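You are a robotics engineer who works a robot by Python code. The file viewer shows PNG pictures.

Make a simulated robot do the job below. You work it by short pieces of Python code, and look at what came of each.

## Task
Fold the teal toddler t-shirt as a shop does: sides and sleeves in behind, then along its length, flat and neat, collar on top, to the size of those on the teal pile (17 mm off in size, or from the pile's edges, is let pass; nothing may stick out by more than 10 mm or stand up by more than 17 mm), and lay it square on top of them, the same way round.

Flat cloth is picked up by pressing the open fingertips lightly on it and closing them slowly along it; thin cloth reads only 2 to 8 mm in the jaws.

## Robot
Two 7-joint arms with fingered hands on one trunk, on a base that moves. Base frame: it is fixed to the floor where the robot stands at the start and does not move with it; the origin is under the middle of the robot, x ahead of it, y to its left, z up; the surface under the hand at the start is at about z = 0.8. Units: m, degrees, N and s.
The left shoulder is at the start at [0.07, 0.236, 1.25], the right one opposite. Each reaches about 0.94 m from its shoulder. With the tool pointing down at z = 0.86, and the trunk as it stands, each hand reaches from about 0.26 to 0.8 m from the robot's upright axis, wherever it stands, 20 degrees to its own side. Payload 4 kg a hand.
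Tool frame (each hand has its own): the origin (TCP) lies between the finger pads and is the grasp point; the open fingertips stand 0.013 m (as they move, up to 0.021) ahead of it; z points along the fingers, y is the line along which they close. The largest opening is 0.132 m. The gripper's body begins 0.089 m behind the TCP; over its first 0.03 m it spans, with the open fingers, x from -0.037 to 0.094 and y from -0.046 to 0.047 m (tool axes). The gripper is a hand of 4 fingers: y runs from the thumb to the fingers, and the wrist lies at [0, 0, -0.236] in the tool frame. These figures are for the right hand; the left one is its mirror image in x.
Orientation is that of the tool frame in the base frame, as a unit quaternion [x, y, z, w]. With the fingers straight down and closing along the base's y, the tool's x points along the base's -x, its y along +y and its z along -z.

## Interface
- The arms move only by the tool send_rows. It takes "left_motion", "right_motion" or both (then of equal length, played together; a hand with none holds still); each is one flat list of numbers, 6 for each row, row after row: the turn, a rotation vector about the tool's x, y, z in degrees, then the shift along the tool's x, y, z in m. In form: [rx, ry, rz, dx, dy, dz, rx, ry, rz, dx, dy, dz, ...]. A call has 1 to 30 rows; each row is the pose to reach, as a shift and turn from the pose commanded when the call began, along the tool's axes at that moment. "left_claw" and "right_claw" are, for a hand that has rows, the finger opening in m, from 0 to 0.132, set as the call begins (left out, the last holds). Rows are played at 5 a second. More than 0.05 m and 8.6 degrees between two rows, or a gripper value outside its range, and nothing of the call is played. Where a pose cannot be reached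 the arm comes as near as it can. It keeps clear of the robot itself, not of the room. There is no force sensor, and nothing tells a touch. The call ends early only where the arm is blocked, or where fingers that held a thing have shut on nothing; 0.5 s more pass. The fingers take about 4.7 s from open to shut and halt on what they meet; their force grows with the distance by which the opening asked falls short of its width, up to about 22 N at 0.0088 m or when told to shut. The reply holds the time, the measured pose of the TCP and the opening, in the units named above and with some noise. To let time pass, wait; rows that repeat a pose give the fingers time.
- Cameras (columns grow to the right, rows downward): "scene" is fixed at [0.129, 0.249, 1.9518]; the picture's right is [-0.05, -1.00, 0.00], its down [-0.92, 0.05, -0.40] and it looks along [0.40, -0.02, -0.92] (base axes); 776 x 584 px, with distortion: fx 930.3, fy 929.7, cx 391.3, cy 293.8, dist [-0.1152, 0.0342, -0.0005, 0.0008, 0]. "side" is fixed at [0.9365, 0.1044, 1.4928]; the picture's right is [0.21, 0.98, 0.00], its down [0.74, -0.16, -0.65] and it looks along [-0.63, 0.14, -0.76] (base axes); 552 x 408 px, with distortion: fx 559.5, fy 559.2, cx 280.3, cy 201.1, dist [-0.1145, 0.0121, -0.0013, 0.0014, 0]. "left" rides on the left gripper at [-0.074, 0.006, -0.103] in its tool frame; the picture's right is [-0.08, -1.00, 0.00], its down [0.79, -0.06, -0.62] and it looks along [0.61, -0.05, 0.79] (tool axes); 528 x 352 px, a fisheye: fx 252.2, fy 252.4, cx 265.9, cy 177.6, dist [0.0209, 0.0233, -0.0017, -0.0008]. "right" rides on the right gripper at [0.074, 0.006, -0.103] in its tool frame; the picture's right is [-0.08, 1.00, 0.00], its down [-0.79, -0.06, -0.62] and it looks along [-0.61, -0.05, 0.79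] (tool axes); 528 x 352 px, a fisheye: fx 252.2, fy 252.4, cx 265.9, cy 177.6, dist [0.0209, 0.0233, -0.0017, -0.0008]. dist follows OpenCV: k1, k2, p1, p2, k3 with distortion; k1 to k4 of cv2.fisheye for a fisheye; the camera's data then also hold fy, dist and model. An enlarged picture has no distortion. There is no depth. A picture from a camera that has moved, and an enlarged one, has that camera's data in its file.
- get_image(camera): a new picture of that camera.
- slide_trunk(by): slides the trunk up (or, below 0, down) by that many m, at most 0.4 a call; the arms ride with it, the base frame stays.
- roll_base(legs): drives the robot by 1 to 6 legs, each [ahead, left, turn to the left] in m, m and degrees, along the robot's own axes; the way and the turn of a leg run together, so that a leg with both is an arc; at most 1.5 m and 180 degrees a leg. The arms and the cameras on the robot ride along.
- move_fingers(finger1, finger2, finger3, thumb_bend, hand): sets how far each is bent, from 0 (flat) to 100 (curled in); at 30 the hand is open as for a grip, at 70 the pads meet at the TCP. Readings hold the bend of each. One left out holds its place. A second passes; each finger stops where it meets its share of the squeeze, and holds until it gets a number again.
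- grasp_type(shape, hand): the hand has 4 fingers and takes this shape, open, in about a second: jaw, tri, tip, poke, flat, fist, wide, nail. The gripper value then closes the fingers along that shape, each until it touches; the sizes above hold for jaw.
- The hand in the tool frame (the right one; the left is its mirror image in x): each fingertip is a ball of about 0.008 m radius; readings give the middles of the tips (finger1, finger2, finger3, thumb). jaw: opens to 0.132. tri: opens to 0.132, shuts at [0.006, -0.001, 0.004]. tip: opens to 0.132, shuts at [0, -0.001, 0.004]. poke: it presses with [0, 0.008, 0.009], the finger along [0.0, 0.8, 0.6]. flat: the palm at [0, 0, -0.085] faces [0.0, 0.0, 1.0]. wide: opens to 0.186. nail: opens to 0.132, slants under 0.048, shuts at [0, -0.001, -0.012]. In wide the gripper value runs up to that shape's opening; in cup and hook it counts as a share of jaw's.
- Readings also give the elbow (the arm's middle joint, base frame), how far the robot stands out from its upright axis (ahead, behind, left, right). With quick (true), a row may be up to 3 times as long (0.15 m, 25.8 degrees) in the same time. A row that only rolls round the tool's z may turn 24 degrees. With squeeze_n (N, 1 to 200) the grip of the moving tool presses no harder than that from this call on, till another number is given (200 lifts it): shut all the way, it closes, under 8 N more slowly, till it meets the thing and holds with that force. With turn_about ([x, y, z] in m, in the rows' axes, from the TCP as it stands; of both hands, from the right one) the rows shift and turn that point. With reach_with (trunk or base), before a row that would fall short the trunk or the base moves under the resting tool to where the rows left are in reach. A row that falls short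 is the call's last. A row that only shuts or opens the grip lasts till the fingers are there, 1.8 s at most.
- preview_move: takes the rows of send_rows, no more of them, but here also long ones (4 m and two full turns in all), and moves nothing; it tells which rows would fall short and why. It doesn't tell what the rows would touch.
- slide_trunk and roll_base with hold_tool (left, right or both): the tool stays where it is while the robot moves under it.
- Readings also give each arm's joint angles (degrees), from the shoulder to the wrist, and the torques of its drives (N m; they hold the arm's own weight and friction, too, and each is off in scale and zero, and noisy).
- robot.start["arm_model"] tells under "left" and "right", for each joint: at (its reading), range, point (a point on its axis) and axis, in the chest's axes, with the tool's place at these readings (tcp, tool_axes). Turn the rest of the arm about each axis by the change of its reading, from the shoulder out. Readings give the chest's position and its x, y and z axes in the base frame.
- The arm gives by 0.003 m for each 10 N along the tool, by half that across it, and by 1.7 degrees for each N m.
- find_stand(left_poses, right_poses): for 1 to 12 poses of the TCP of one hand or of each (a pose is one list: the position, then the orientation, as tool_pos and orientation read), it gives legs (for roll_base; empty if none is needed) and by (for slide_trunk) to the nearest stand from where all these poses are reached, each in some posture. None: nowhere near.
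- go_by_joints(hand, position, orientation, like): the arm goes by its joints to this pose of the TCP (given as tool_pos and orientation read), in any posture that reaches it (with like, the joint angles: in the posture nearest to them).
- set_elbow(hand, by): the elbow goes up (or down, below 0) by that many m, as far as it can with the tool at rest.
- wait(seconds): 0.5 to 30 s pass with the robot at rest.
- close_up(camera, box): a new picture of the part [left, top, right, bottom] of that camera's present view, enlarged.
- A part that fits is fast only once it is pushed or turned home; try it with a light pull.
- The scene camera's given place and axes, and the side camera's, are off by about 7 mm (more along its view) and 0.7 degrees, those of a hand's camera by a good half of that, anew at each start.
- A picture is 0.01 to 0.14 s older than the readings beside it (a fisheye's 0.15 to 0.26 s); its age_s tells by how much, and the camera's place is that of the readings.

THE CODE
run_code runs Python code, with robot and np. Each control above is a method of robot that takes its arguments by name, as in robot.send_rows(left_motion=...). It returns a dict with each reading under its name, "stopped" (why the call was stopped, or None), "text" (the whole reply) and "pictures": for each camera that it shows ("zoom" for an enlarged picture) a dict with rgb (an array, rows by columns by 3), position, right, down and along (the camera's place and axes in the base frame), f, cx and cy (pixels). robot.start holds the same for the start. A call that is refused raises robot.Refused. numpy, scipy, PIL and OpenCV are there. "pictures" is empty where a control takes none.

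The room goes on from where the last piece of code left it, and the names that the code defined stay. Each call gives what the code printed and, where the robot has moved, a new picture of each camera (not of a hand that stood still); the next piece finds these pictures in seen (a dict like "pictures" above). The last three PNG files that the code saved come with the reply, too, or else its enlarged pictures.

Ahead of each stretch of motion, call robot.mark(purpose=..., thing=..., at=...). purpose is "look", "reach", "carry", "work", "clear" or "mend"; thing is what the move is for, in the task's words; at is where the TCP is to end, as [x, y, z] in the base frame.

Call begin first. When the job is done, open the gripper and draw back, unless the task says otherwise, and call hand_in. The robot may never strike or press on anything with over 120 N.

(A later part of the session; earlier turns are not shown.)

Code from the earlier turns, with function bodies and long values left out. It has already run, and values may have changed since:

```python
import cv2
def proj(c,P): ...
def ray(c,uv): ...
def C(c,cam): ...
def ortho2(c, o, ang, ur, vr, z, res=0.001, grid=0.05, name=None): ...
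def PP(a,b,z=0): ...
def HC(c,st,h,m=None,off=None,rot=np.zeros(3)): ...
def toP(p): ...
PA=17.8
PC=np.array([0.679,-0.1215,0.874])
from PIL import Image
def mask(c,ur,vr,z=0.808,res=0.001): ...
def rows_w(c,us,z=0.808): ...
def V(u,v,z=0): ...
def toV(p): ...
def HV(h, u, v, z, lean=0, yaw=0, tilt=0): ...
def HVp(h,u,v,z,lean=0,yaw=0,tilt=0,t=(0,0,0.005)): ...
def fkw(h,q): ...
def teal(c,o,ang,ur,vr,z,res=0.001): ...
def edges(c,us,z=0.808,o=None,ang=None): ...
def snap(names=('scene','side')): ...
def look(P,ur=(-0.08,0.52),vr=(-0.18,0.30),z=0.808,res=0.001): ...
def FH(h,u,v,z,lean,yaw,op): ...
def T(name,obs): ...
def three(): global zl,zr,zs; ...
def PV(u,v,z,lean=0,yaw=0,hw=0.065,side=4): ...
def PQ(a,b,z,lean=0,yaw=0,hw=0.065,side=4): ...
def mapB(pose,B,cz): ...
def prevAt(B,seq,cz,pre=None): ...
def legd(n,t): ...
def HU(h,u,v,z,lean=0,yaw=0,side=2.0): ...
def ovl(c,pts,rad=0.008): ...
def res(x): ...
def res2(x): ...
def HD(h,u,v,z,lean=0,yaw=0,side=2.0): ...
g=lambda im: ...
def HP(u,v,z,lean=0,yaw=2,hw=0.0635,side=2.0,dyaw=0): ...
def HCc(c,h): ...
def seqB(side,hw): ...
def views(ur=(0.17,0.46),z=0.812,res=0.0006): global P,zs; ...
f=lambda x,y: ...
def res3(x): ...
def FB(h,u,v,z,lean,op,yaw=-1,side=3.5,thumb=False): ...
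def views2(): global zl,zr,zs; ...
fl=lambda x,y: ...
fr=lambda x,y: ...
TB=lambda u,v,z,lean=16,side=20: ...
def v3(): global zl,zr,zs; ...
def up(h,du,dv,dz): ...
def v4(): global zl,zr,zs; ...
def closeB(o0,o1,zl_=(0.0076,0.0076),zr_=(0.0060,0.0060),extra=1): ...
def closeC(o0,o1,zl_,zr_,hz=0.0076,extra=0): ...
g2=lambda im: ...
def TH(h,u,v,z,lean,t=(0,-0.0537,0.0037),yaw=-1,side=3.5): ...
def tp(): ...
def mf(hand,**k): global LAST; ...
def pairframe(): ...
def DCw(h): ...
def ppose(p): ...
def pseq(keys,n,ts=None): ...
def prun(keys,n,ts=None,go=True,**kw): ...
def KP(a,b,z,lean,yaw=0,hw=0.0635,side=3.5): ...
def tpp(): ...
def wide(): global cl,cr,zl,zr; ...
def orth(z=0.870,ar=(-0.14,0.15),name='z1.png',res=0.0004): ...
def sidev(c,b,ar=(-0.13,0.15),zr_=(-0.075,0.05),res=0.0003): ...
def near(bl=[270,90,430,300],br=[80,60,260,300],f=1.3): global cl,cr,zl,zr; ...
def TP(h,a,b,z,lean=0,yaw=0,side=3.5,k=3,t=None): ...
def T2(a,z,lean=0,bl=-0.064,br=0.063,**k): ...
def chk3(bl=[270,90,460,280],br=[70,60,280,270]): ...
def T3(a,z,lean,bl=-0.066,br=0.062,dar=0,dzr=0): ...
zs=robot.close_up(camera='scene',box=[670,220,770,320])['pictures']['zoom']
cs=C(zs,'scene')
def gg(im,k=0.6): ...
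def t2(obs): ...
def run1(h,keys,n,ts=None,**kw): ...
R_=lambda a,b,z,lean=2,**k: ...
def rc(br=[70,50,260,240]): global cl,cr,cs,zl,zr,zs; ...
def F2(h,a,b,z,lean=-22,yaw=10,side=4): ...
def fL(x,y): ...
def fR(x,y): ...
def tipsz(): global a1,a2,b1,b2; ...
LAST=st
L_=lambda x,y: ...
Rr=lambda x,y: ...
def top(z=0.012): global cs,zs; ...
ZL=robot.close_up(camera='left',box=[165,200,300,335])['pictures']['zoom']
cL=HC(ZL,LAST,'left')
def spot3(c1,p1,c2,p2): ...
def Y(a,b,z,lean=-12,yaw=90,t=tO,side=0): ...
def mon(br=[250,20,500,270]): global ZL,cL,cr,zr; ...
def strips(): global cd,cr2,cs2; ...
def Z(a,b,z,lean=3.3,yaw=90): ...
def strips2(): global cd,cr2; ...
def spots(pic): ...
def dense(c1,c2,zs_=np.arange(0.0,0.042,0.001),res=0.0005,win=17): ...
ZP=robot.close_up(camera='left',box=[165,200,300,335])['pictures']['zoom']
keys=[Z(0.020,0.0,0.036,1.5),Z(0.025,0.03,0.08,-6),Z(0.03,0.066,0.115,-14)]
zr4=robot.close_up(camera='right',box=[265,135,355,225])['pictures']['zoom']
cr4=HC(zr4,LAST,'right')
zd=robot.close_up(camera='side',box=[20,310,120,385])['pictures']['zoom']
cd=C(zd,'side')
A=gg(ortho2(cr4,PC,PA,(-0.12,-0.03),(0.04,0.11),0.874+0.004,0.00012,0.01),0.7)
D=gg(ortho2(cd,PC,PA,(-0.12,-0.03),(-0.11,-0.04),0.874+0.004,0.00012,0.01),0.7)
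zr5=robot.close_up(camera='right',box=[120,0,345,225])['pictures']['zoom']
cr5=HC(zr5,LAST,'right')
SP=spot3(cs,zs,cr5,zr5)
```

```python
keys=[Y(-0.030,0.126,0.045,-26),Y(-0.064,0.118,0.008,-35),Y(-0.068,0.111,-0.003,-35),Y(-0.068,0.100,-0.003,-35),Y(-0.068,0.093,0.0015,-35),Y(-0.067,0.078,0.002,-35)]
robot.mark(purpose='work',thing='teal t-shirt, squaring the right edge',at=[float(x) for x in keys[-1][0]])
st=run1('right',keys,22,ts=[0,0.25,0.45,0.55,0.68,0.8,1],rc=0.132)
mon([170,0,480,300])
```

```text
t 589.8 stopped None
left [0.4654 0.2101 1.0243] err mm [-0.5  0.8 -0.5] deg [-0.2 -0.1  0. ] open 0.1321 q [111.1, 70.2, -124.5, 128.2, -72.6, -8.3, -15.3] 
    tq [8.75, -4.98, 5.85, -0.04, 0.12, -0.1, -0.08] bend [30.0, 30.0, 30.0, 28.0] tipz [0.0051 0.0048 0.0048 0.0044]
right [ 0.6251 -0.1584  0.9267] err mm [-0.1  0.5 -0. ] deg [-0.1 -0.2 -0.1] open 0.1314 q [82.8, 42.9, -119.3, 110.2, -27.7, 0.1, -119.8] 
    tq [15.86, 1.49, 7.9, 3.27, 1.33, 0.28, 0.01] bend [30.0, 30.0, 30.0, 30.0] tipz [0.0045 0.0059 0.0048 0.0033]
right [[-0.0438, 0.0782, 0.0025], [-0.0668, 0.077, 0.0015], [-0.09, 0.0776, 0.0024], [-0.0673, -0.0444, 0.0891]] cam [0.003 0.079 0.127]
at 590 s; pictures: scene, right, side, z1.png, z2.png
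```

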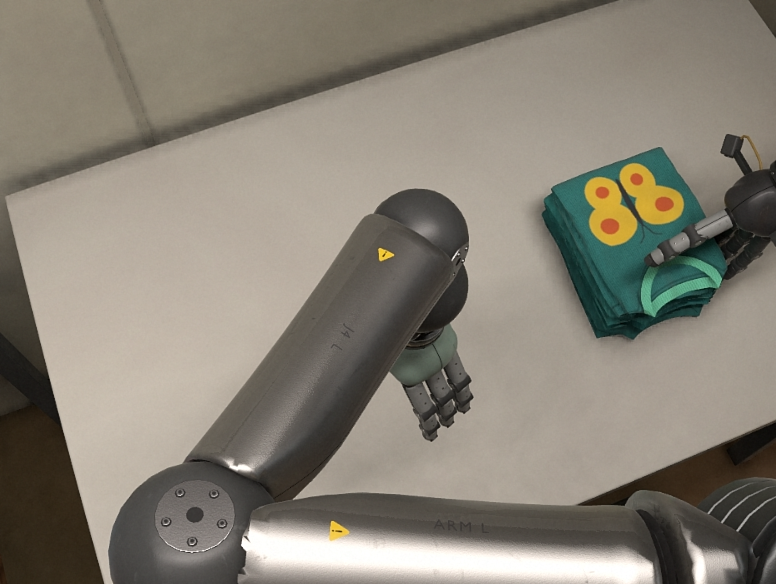

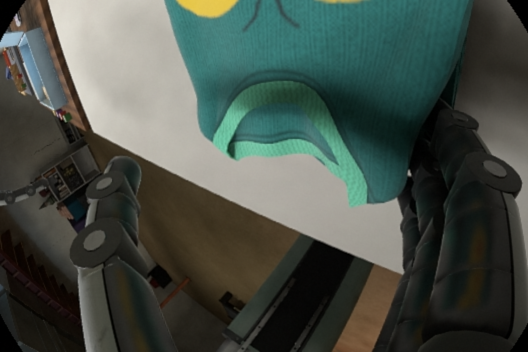

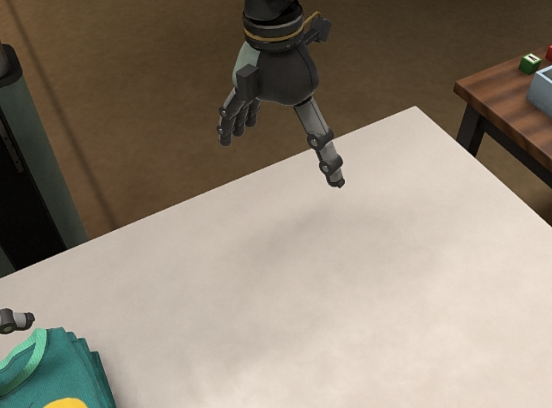

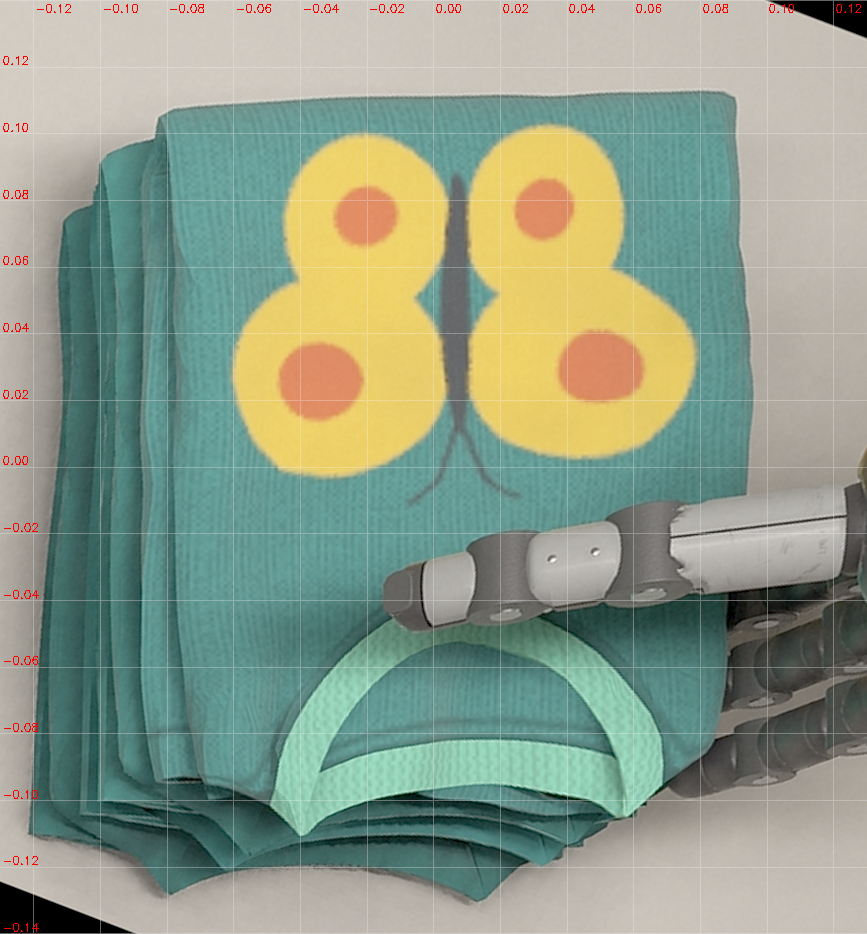

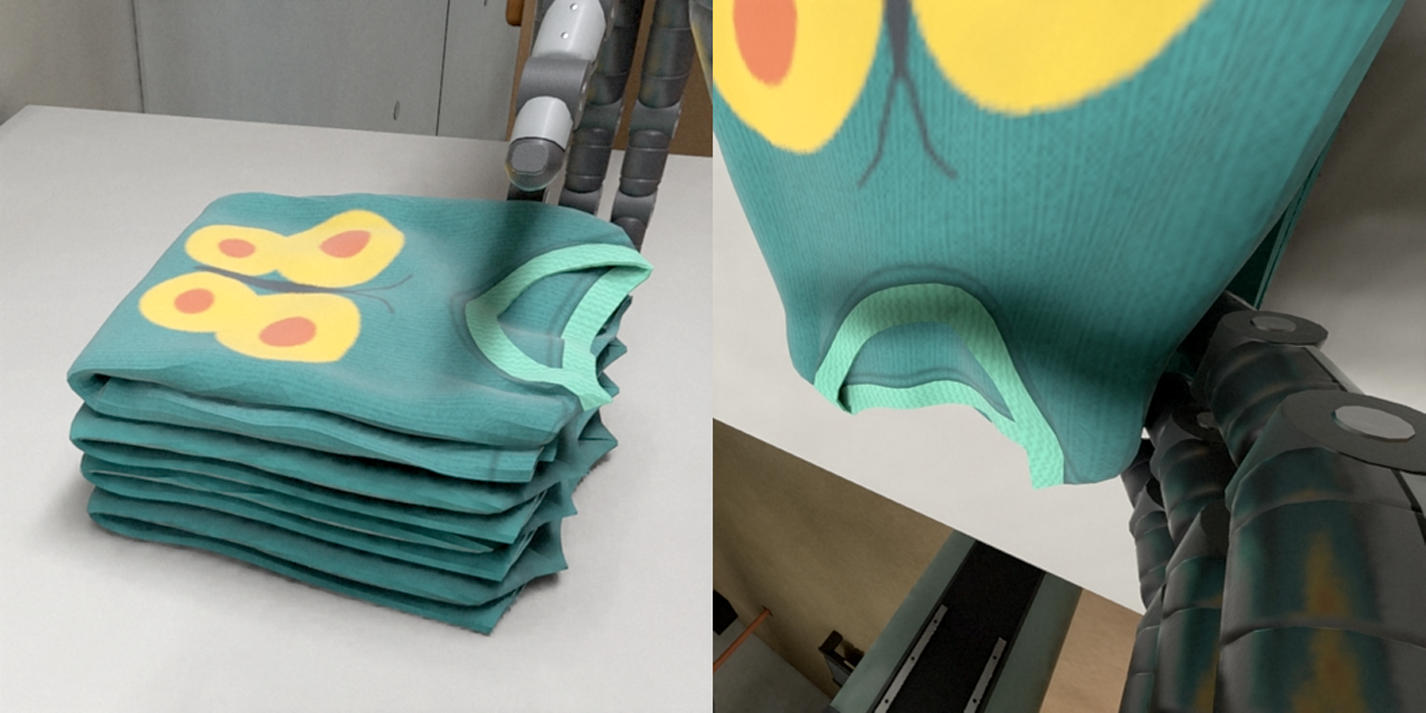

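```python
keys=[Y(-0.067,0.099,0.008,-35),Y(-0.058,0.114,0.034,-28),Y(-0.040,0.120,0.062,-20)]
robot.mark(purpose='clear',thing='teal t-shirt',at=[float(x) for x in keys[-1][0]])
st=run1('right',keys,11)
mon([170,0,480,300])
def corner():
    zr4=robot.close_up(camera='right',box=[250,0,430,200])['pictures']['zoom'];cr4=HC(zr4,LAST,'right')
    A=gg(ortho2(cr4,PC,PA,(-0.12,0.03),(0.02,0.11),0.874+0.008,0.00018,0.01),0.7)
    B=gg(ortho2(cs,PC,PA,(-0.12,0.03),(0.02,0.11),0.874+0.008,0.00018,0.01),0.7)
    Image.fromarray(np.hstack([B,A])).save('z3.png')
corner()
```

```text
t 592.3 stopped None
left [0.4653 0.2102 1.0243] err mm [-0.6  0.9 -0.5] deg [-0.2 -0.1  0. ] open 0.1321 q [111.1, 70.2, -124.5, 128.2, -72.6, -8.3, -15.3] 
    tq [8.86, -5.04, 5.93, -0.16, 0.15, -0.11, -0.08] bend [30.0, 30.0, 30.0, 28.0] tipz [0.0051 0.0048 0.0048 0.0044]
right [ 0.6596 -0.1802  0.9702] err mm [-1.   0.8 -0. ] deg [ 0.2 -0.1 -0.1] open 0.1314 q [94.0, 37.8, -118.0, 111.3, -45.7, 0.1, -108.9] 
    tq [17.56, 0.69, 8.01, 1.36, 0.87, 0.08, 0.03] bend [30.0, 30.0, 30.0, 30.0] tipz [0.0045 0.0059 0.0048 0.0033]
right [[-0.0176, 0.1192, 0.0623], [-0.0406, 0.1184, 0.061], [-0.0638, 0.1187, 0.062], [-0.0411, -0.0213, 0.115]] cam [0.029 0.089 0.183]
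at 592 s; pictures: scene, right, side, z1.png, z2.png, z3.png
```

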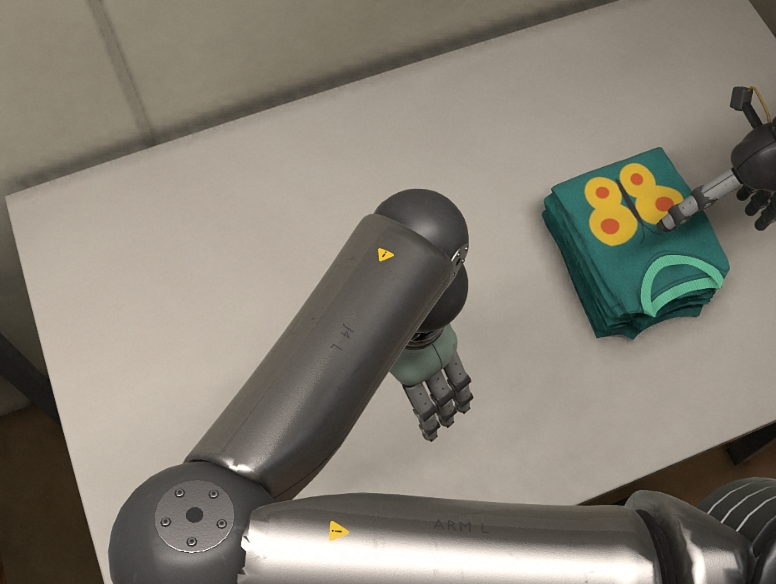

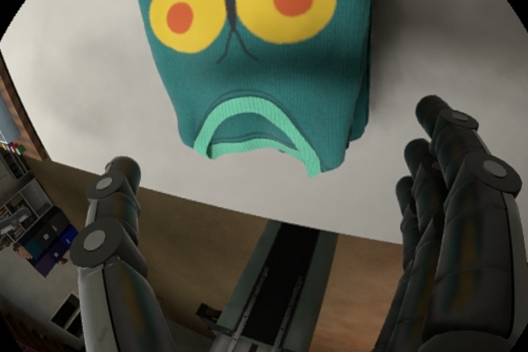

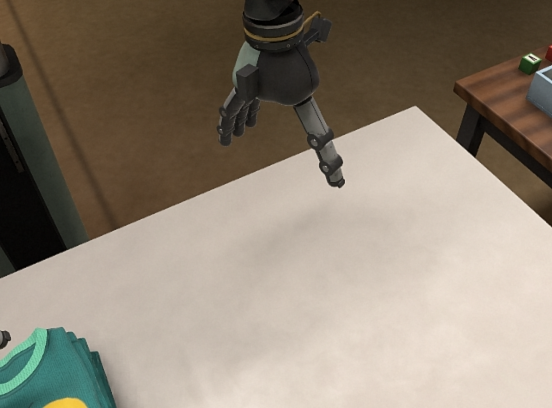

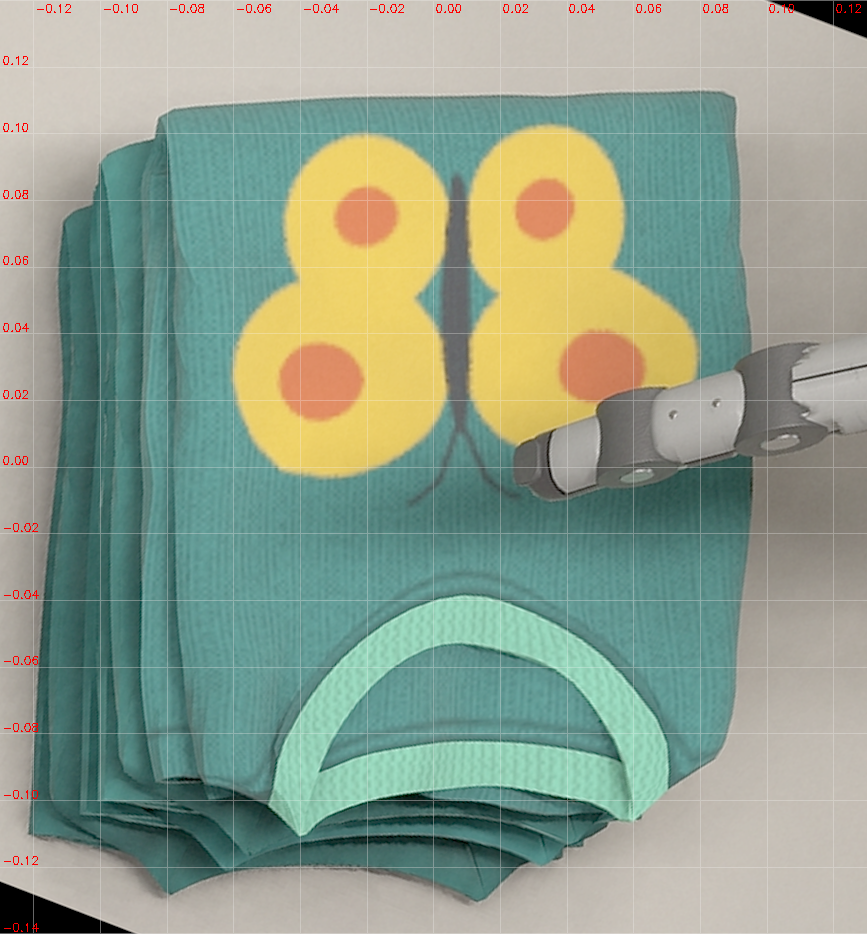

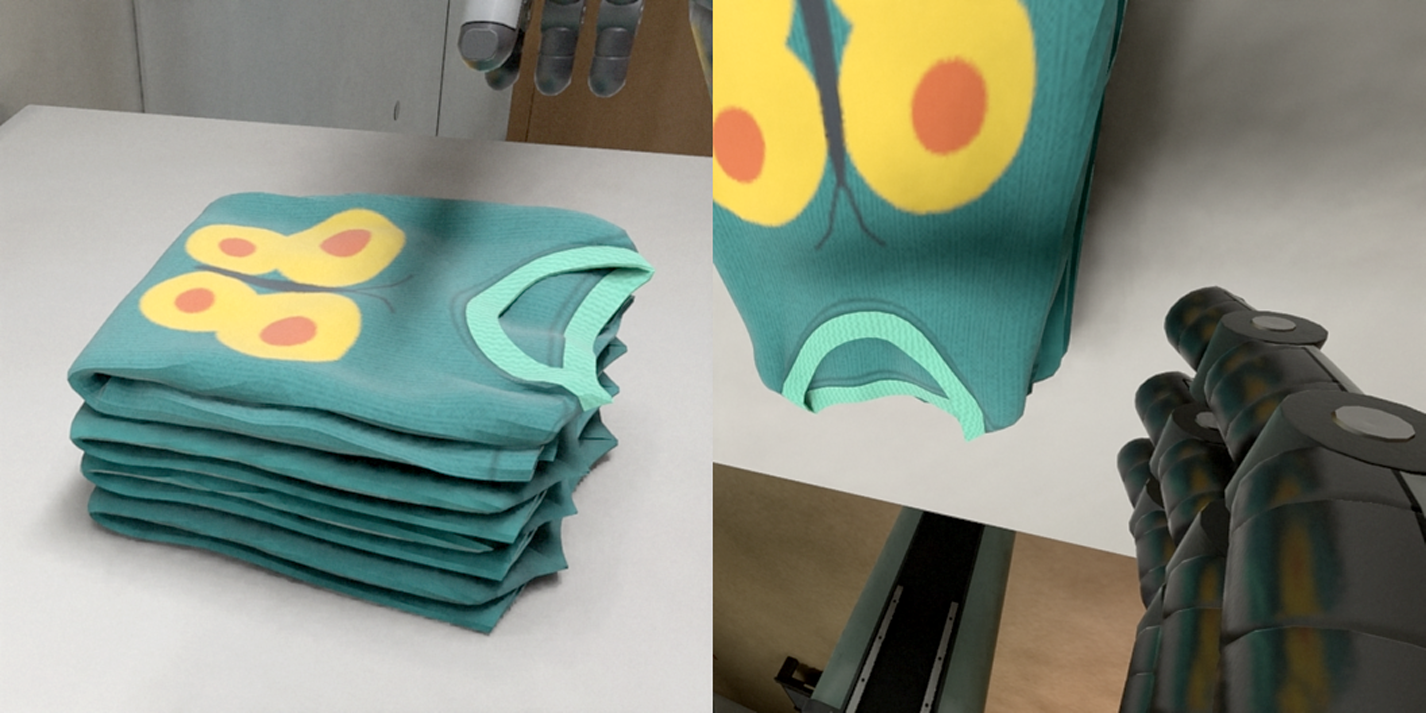

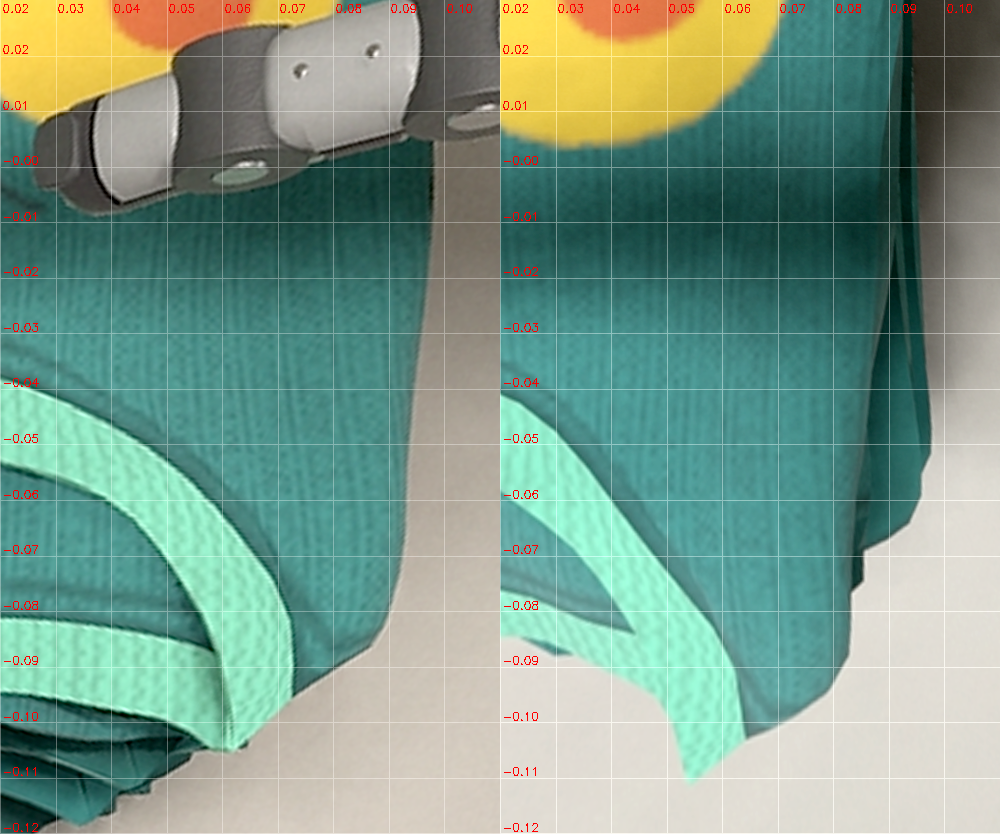

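```python
from scipy.optimize import least_squares
im=ZL['rgb'].astype(np.float32);r,g_,b=[cv2.GaussianBlur(im[...,i],(0,0),1) for i in range(3)]
m=((r>g_*1.25)&(r>b*1.3)&(b>0.45*g_)&(r>70)).astype(np.uint8);m=cv2.morphologyEx(m,cv2.MORPH_OPEN,np.ones((3,3),np.uint8))
n,lab,stt,cen=cv2.connectedComponentsWithStats(m)
pred=proj(cL,np.array([PP(*p) for p in SP]))
obs=np.array([cen[1:][np.argmin(np.linalg.norm(cen[1:]-p,axis=1))] for p in pred]);print(np.round(obs-pred,1))
d=np.median(obs-pred,0)
teal=((g_>r*1.25)&(g_>50))|((r>b*1.5)&(g_>b*1.3)&(g_>100))
teal=cv2.morphologyEx(teal.astype(np.uint8),cv2.MORPH_OPEN,np.ones((3,3),np.uint8))
n,lab,stt,cen=cv2.connectedComponentsWithStats(teal);big=lab==(1+np.argmax(stt[1:,4]))
for x in range(50,380,18):
    ys=np.where(big[:,x])[0]
    if len(ys)==0: continue
    dr=ray(cL,(x-d[0],ys.max()-d[1]))[0];o=toP(cL['position']);dd=toP(cL['position']+dr)-o
    print(x,[np.round(o+dd*(bb-o[1])/dd[1],4).tolist() for bb in (0.065,0.078)])
```

```text
[[-5.   4. ]
 [-3.8  6.2]
 [-4.3  2.8]
 [-3.5  4.6]]
50 [[-0.0997, 0.065, 0.0175], [-0.0988, 0.078, 0.0115]]
68 [[-0.0869, 0.065, 0.0291], [-0.0857, 0.078, 0.0235]]
86 [[-0.0759, 0.065, 0.033], [-0.0744, 0.078, 0.0274]]
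104 [[-0.0655, 0.065, 0.0341], [-0.0637, 0.078, 0.0287]]
122 [[-0.055, 0.065, 0.0348], [-0.0529, 0.078, 0.0293]]
140 [[-0.0445, 0.065, 0.0343], [-0.0422, 0.078, 0.0288]]
158 [[-0.0339, 0.065, 0.0339], [-0.0313, 0.078, 0.0284]]
176 [[-0.0231, 0.065, 0.034], [-0.0202, 0.078, 0.0285]]
194 [[-0.0139, 0.065, 0.0173], [-0.0108, 0.078, 0.0113]]
212 [[-0.001, 0.065, 0.0336], [0.0025, 0.078, 0.0281]]
230 [[0.0103, 0.065, 0.0331], [0.0141, 0.078, 0.0276]]
248 [[0.0218, 0.065, 0.0326], [0.0258, 0.078, 0.0271]]
266 [[0.0335, 0.065, 0.0321], [0.0378, 0.078, 0.0266]]
284 [[0.0453, 0.065, 0.0298], [0.05, 0.078, 0.0242]]
302 [[0.0574, 0.065, 0.0281], [0.0624, 0.078, 0.0225]]
320 [[0.0698, 0.065, 0.0282], [0.075, 0.078, 0.0225]]
338 [[0.0823, 0.065, 0.0282], [0.0878, 0.078, 0.0226]]
356 [[0.0951, 0.065, 0.0258], [0.101, 0.078, 0.0201]]
374 [[0.1086, 0.065, 0.0183], [0.1149, 0.078, 0.0124]]
at 592 s; pictures: none, as the robot has not moved
```

```python
keys=[Y(-0.046,0.084,0.044,-14),Y(-0.048,0.079,0.030,-14),Y(-0.048,0.076,0.014,-14)]
robot.mark(purpose='work',thing='teal t-shirt, patting the right edge flat',at=[float(x) for x in keys[-1][0]])
st=run1('right',keys,9,ts=[0,0.45,0.7,1])
keys=[Y(-0.047,0.077,0.036,-14),Y(-0.015,0.090,0.058,-16),Y(0.014,0.105,0.060,-18)]
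st=run1('right',keys,9)
def sky():
    im=ZL['rgb'].astype(np.float32);r,g_,b=[cv2.GaussianBlur(im[...,i],(0,0),1) for i in range(3)]
    m=((r>g_*1.25)&(r>b*1.3)&(b>0.45*g_)&(r>70)).astype(np.uint8);m=cv2.morphologyEx(m,cv2.MORPH_OPEN,np.ones((3,3),np.uint8))
    n,lab,stt,cen=cv2.connectedComponentsWithStats(m)
    pred=proj(cL,np.array([PP(*p) for p in SP]))
    obs=np.array([cen[1:][np.argmin(np.linalg.norm(cen[1:]-p,axis=1))] for p in pred]);d=np.median(obs-pred,0)
    teal=((g_>r*1.25)&(g_>25))|((r>b*1.5)&(g_>b*1.3)&(g_>100))
    teal=cv2.morphologyEx(teal.astype(np.uint8),cv2.MORPH_OPEN,np.ones((3,3),np.uint8))
    n,lab,stt,cen=cv2.connectedComponentsWithStats(teal);big=lab==(1+np.argmax(stt[1:,4]));out=[]
    for x in range(50,380,18):
        ys=np.where(big[:,x])[0]
        if len(ys)==0: continue
        dr=ray(cL,(x-d[0],ys.max()-d[1]))[0];o=toP(cL['position']);dd=toP(cL['position']+dr)-o;p=o+dd*(0.076-o[1])/dd[1]
        out.append((int(round(p[0]*1000)),round(float(p[2]*1000),1)))
    print(np.round(d,1),out)
mon([170,0,480,300]);corner();sky()
```

```text
t 594.4 stopped None
left [0.4652 0.2104 1.0242] err mm [-0.7  1.1 -0.6] deg [-0.2 -0.1  0. ] open 0.1321 q [111.1, 70.2, -124.5, 128.3, -72.7, -8.2, -15.3] 
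    tq [8.76, -5.0, 5.91, -0.12, 0.15, -0.09, -0.1] bend [30.0, 30.0, 30.0, 28.0] tipz [0.0051 0.0048 0.0048 0.0044]
right [ 0.6381 -0.1387  0.9145] err mm [-0.6  0.2 -0.5] deg [-0.3  0.1 -0.2] open 0.1314 q [89.1, 23.7, -119.8, 103.6, -47.1, -4.7, -102.6] 
    tq [18.74, 0.86, 7.81, 1.85, 0.83, 0.02, -0.01] bend [30.0, 30.0, 30.0, 30.0] tipz [0.0045 0.0059 0.0048 0.0033]
t 596.7 stopped None
left [0.4654 0.2101 1.0243] err mm [-0.5  0.8 -0.5] deg [-0.2 -0.1  0. ] open 0.1321 q [111.2, 70.2, -124.5, 128.3, -72.7, -8.2, -15.3] 
    tq [8.93, -4.97, 5.88, 0.09, 0.07, -0.09, -0.06] bend [30.0, 30.0, 30.0, 28.0] tipz [0.0051 0.0048 0.0048 0.0044]
right [ 0.7065 -0.1487  0.9663] err mm [-0.6  0.6  0.5] deg [-0.2  0.1 -0.1] open 0.1314 q [94.0, 29.9, -117.5, 98.8, -47.6, 6.0, -110.6] 
    tq [19.75, 1.31, 8.15, 1.1, 0.78, 0.15, 0.0] bend [30.0, 30.0, 30.0, 30.0] tipz [0.0045 0.0059 0.0048 0.0033]
right [[0.0365, 0.1047, 0.061], [0.0135, 0.1039, 0.0599], [-0.0097, 0.1042, 0.061], [0.0133, -0.0378, 0.1082]] cam [0.083 0.07  0.18 ]
[-4.   4.3] [(-100, 7.3), (-88, 16.5), (-76, 21.6), (-65, 22.8), (-55, 22.3), (-44, 22.3), (-33, 22.4), (-21, 23.6), (-10, 24.8), (2, 26.7), (13, 27.9), (25, 27.4), (37, 26.9), (49, 25.2), (62, 23.4), (74, 23.5), (87, 23.5), (100, 21.1), (114, 12.7)]
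at 597 s; pictures: scene, right, side, z1.png, z2.png, z3.png
```

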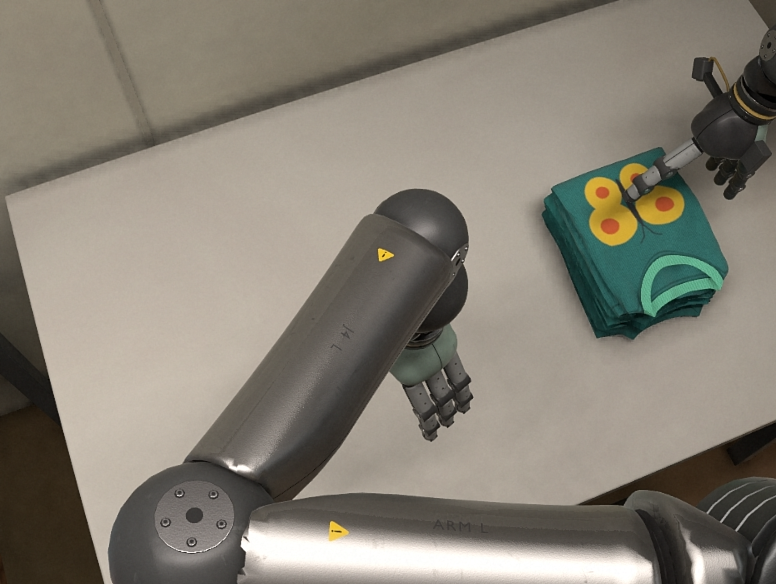

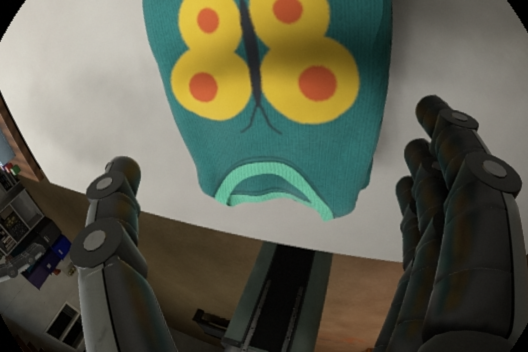

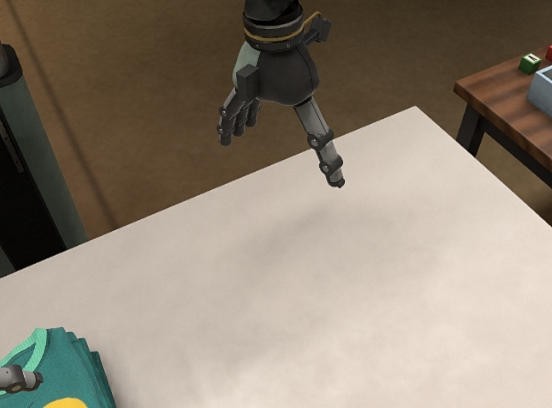

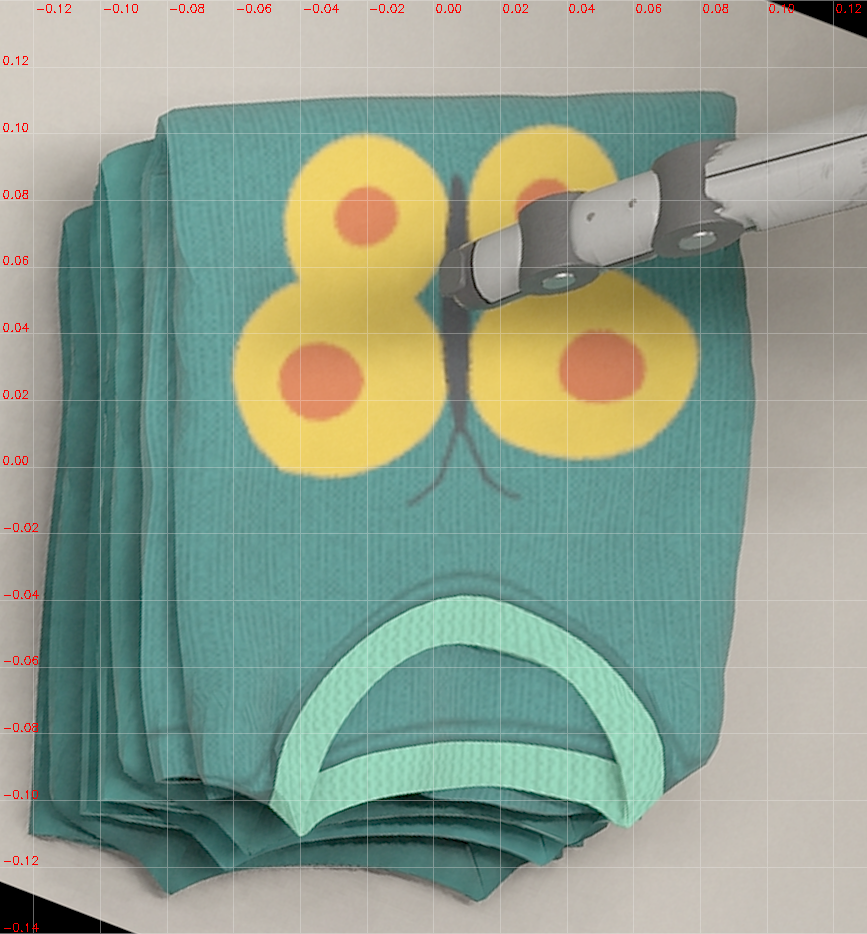

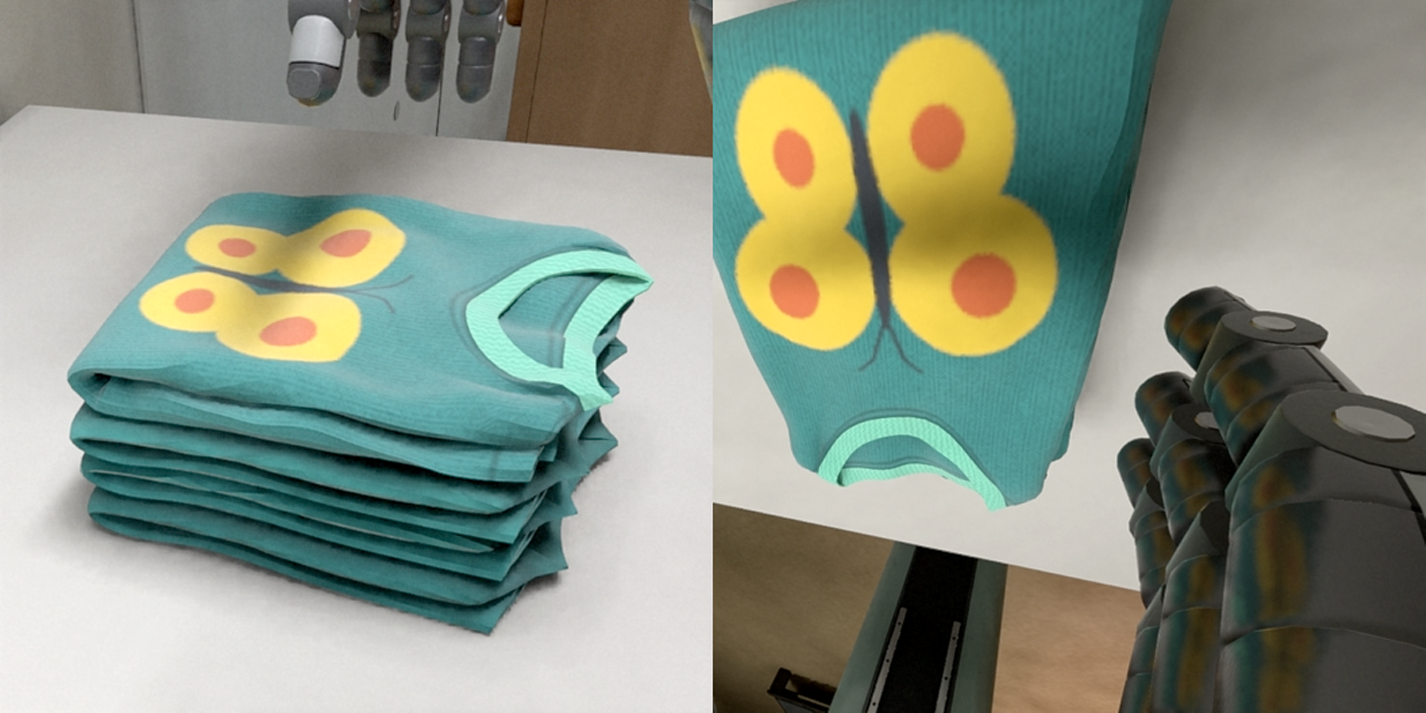

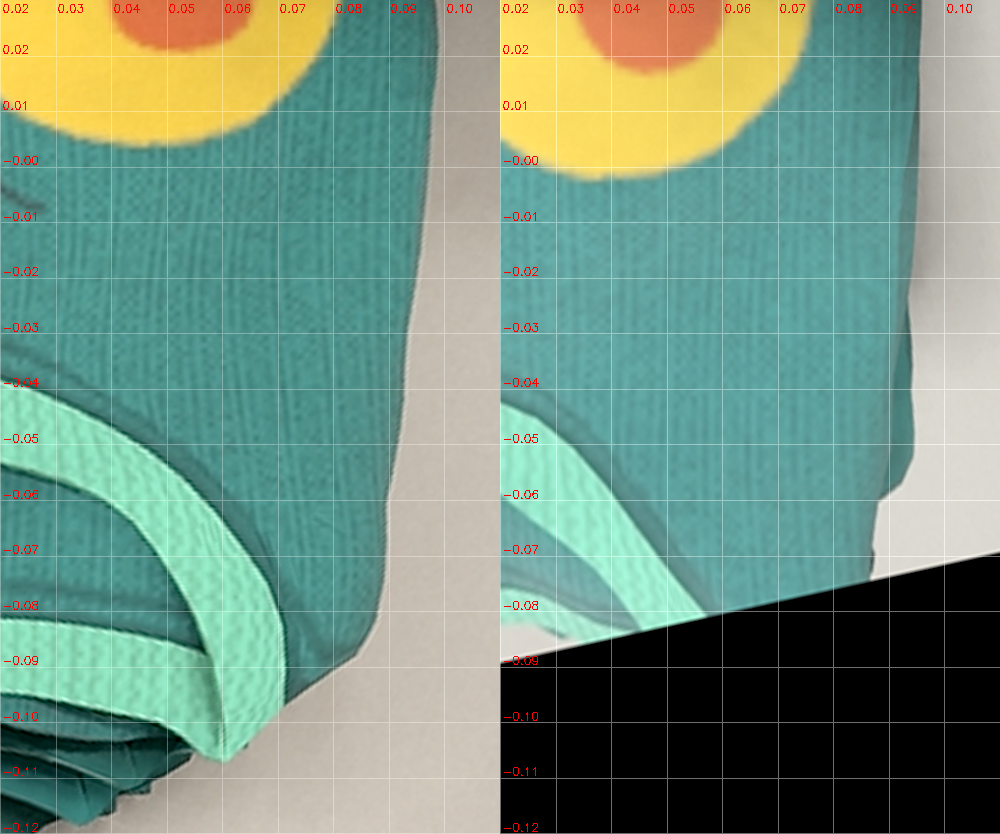

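```python
keys=[Y(0.022,0.087,0.044,-14),Y(0.024,0.081,0.030,-14),Y(0.024,0.078,0.014,-14)]
robot.mark(purpose='work',thing='teal t-shirt, patting the right edge flat',at=[float(x) for x in keys[-1][0]])
st=run1('right',keys,9,ts=[0,0.45,0.7,1])
keys=[Y(0.024,0.079,0.038,-14),Y(0.028,0.105,0.075,-15),Y(0.032,0.132,0.105,-15)]
robot.mark(purpose='clear',thing='teal t-shirt',at=[float(x) for x in keys[-1][0]])
st=run1('right',keys,10)
mon([130,0,420,280]);strips();sky()
```

```text
t 599.0 stopped None
left [0.4652 0.2104 1.0243] err mm [-0.7  1.1 -0.5] deg [-0.2 -0.1  0. ] open 0.1321 q [111.1, 70.2, -124.5, 128.3, -72.6, -8.3, -15.3] 
    tq [8.4, -5.73, 5.72, -0.36, 0.25, -0.23, -0.1] bend [30.0, 30.0, 30.0, 28.0] tipz [0.0051 0.0048 0.0048 0.0044]
right [ 0.7065 -0.1182  0.9153] err mm [-1.4  0.6  0.3] deg [ 0.2  0.2 -0.1] open 0.1314 q [89.6, 20.1, -120.3, 89.2, -46.1, 4.8, -109.6] 
    tq [19.79, 0.63, 7.75, 0.32, 0.8, 0.08, -0.03] bend [30.0, 30.0, 30.0, 30.0] tipz [0.0045 0.0059 0.0048 0.0033]
t 601.4 stopped None
left [0.4652 0.2102 1.0243] err mm [-0.7  0.9 -0.5] deg [-0.2 -0.1  0. ] open 0.1321 q [111.1, 70.2, -124.5, 128.3, -72.6, -8.3, -15.3] 
    tq [8.72, -5.73, 5.87, 0.01, 0.11, -0.11, -0.07] bend [30.0, 30.0, 30.0, 28.0] tipz [0.0051 0.0048 0.0048 0.0044]
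right [ 0.7317 -0.1672  1.0076] err mm [-0.4  1.   0.4] deg [-0.3 -0.2 -0.1] open 0.1314 q [100.0, 30.5, -117.8, 98.5, -52.4, 10.4, -110.6] 
    tq [19.89, 0.23, 8.36, -0.38, 0.66, 0.22, -0.04] bend [30.0, 30.0, 30.0, 30.0] tipz [0.0045 0.0059 0.0048 0.0033]
right [[0.0549, 0.1314, 0.1063], [0.0319, 0.1307, 0.105], [0.0087, 0.1309, 0.1061], [0.0315, -0.0135, 0.1454]] cam [0.101 0.09  0.224]
[-4.   4.8] [(-100, 7.1), (-88, 16.3), (-76, 21.4), (-65, 22.6), (-55, 22.6), (-44, 22.7), (-33, 23.3), (-21, 24.0), (-10, 24.0), (1, 24.7), (13, 24.7), (25, 23.6), (37, 22.4), (49, 23.1), (61, 22.5), (74, 23.2), (87, 22.6), (100, 20.2), (114, 13.1)]
at 601 s; pictures: scene, right, side, z1.png, z2.png, z3.png
```

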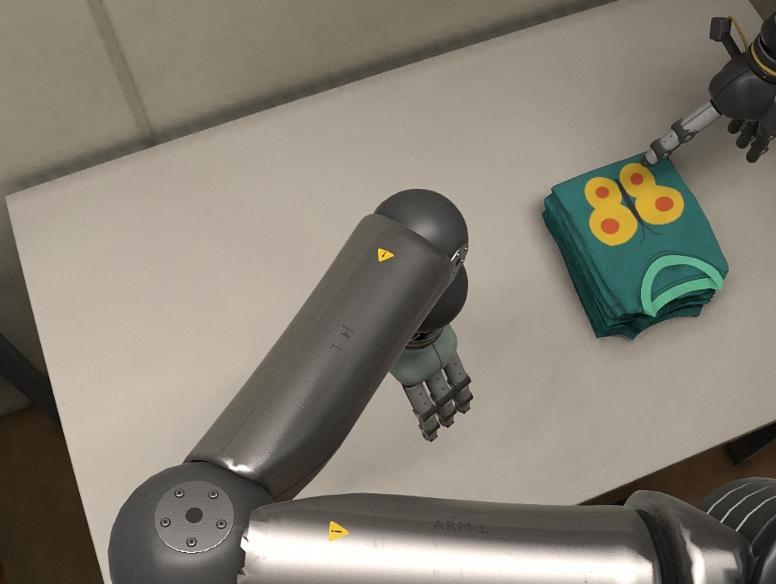

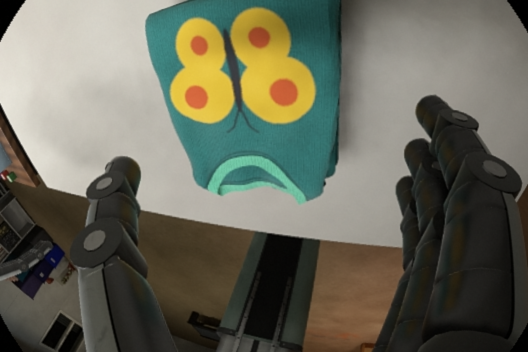

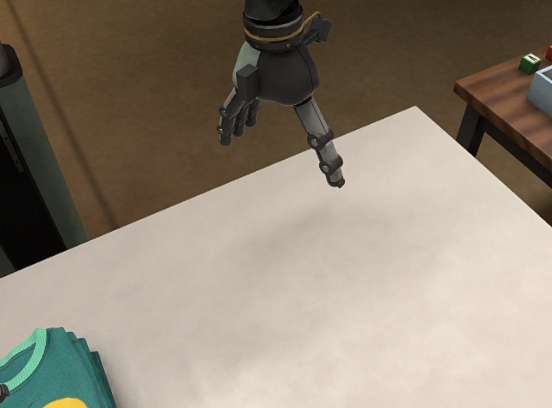

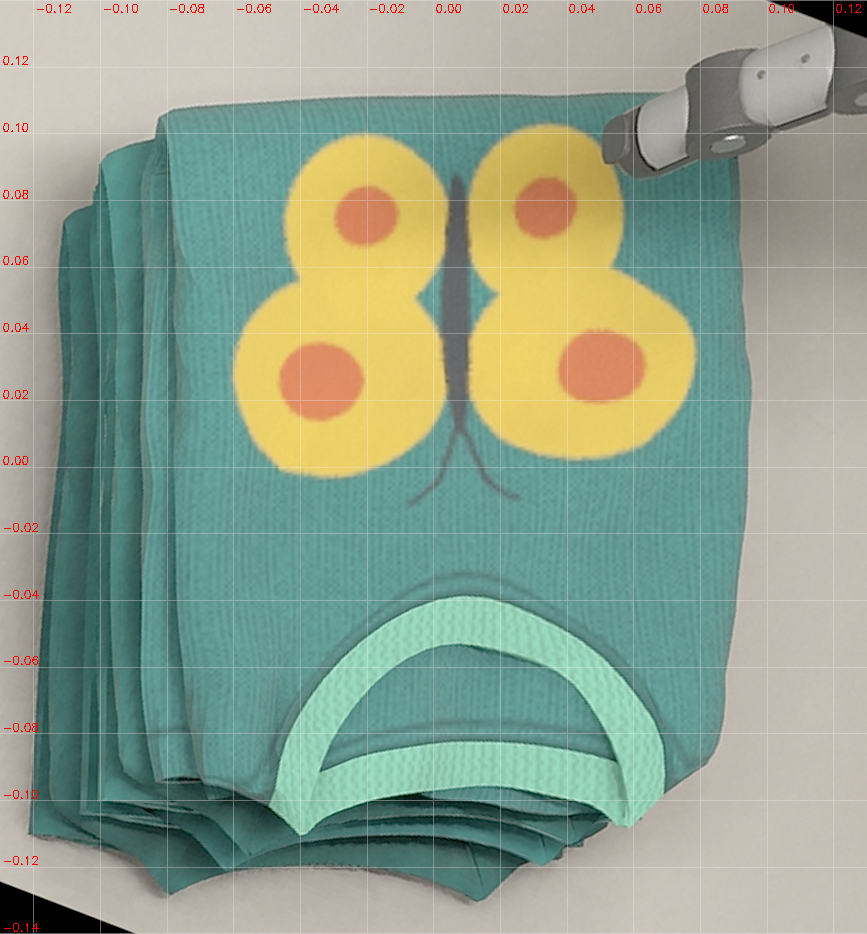

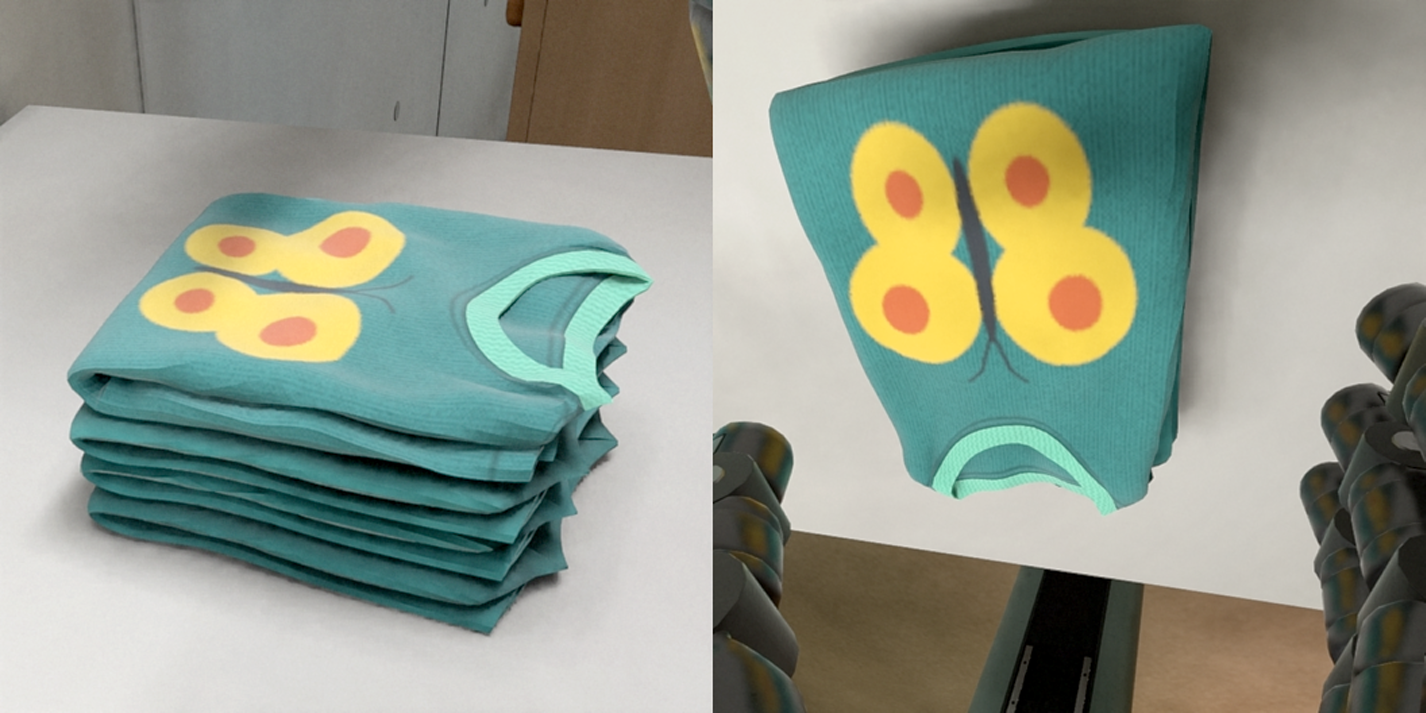

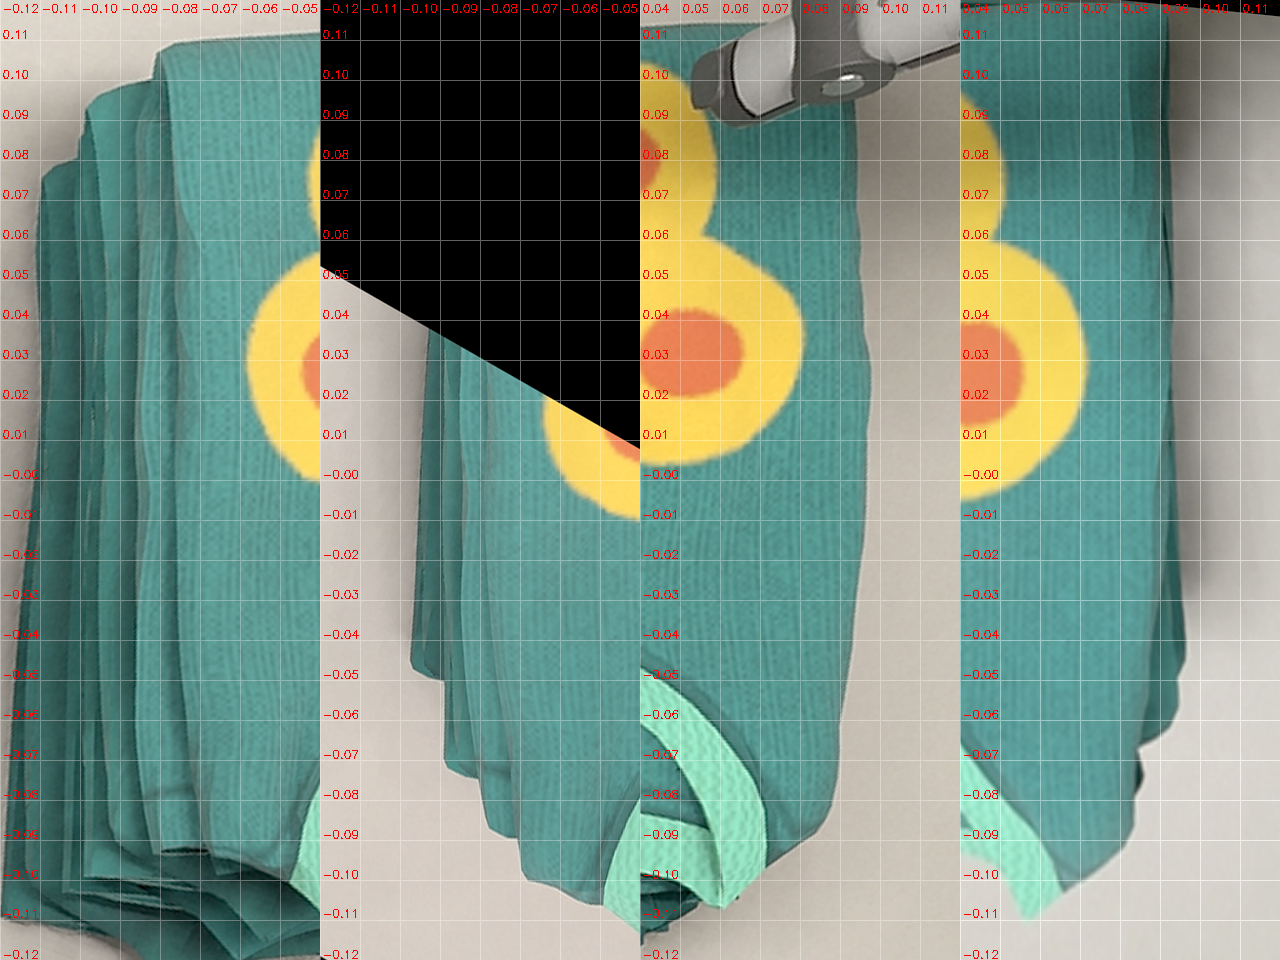

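```python
p=Y(0.0,0.30,0.17,-15)
print(p)
```

```text
(array([ 0.753 , -0.3379,  1.0722]), Rotation.from_matrix(array([[ 0.9521,  0.2953, -0.0791],
                            [ 0.3057, -0.9197,  0.2464],
                            [-0.    , -0.2588, -0.9659]])))
at 601 s; pictures: none, as the robot has not moved
```

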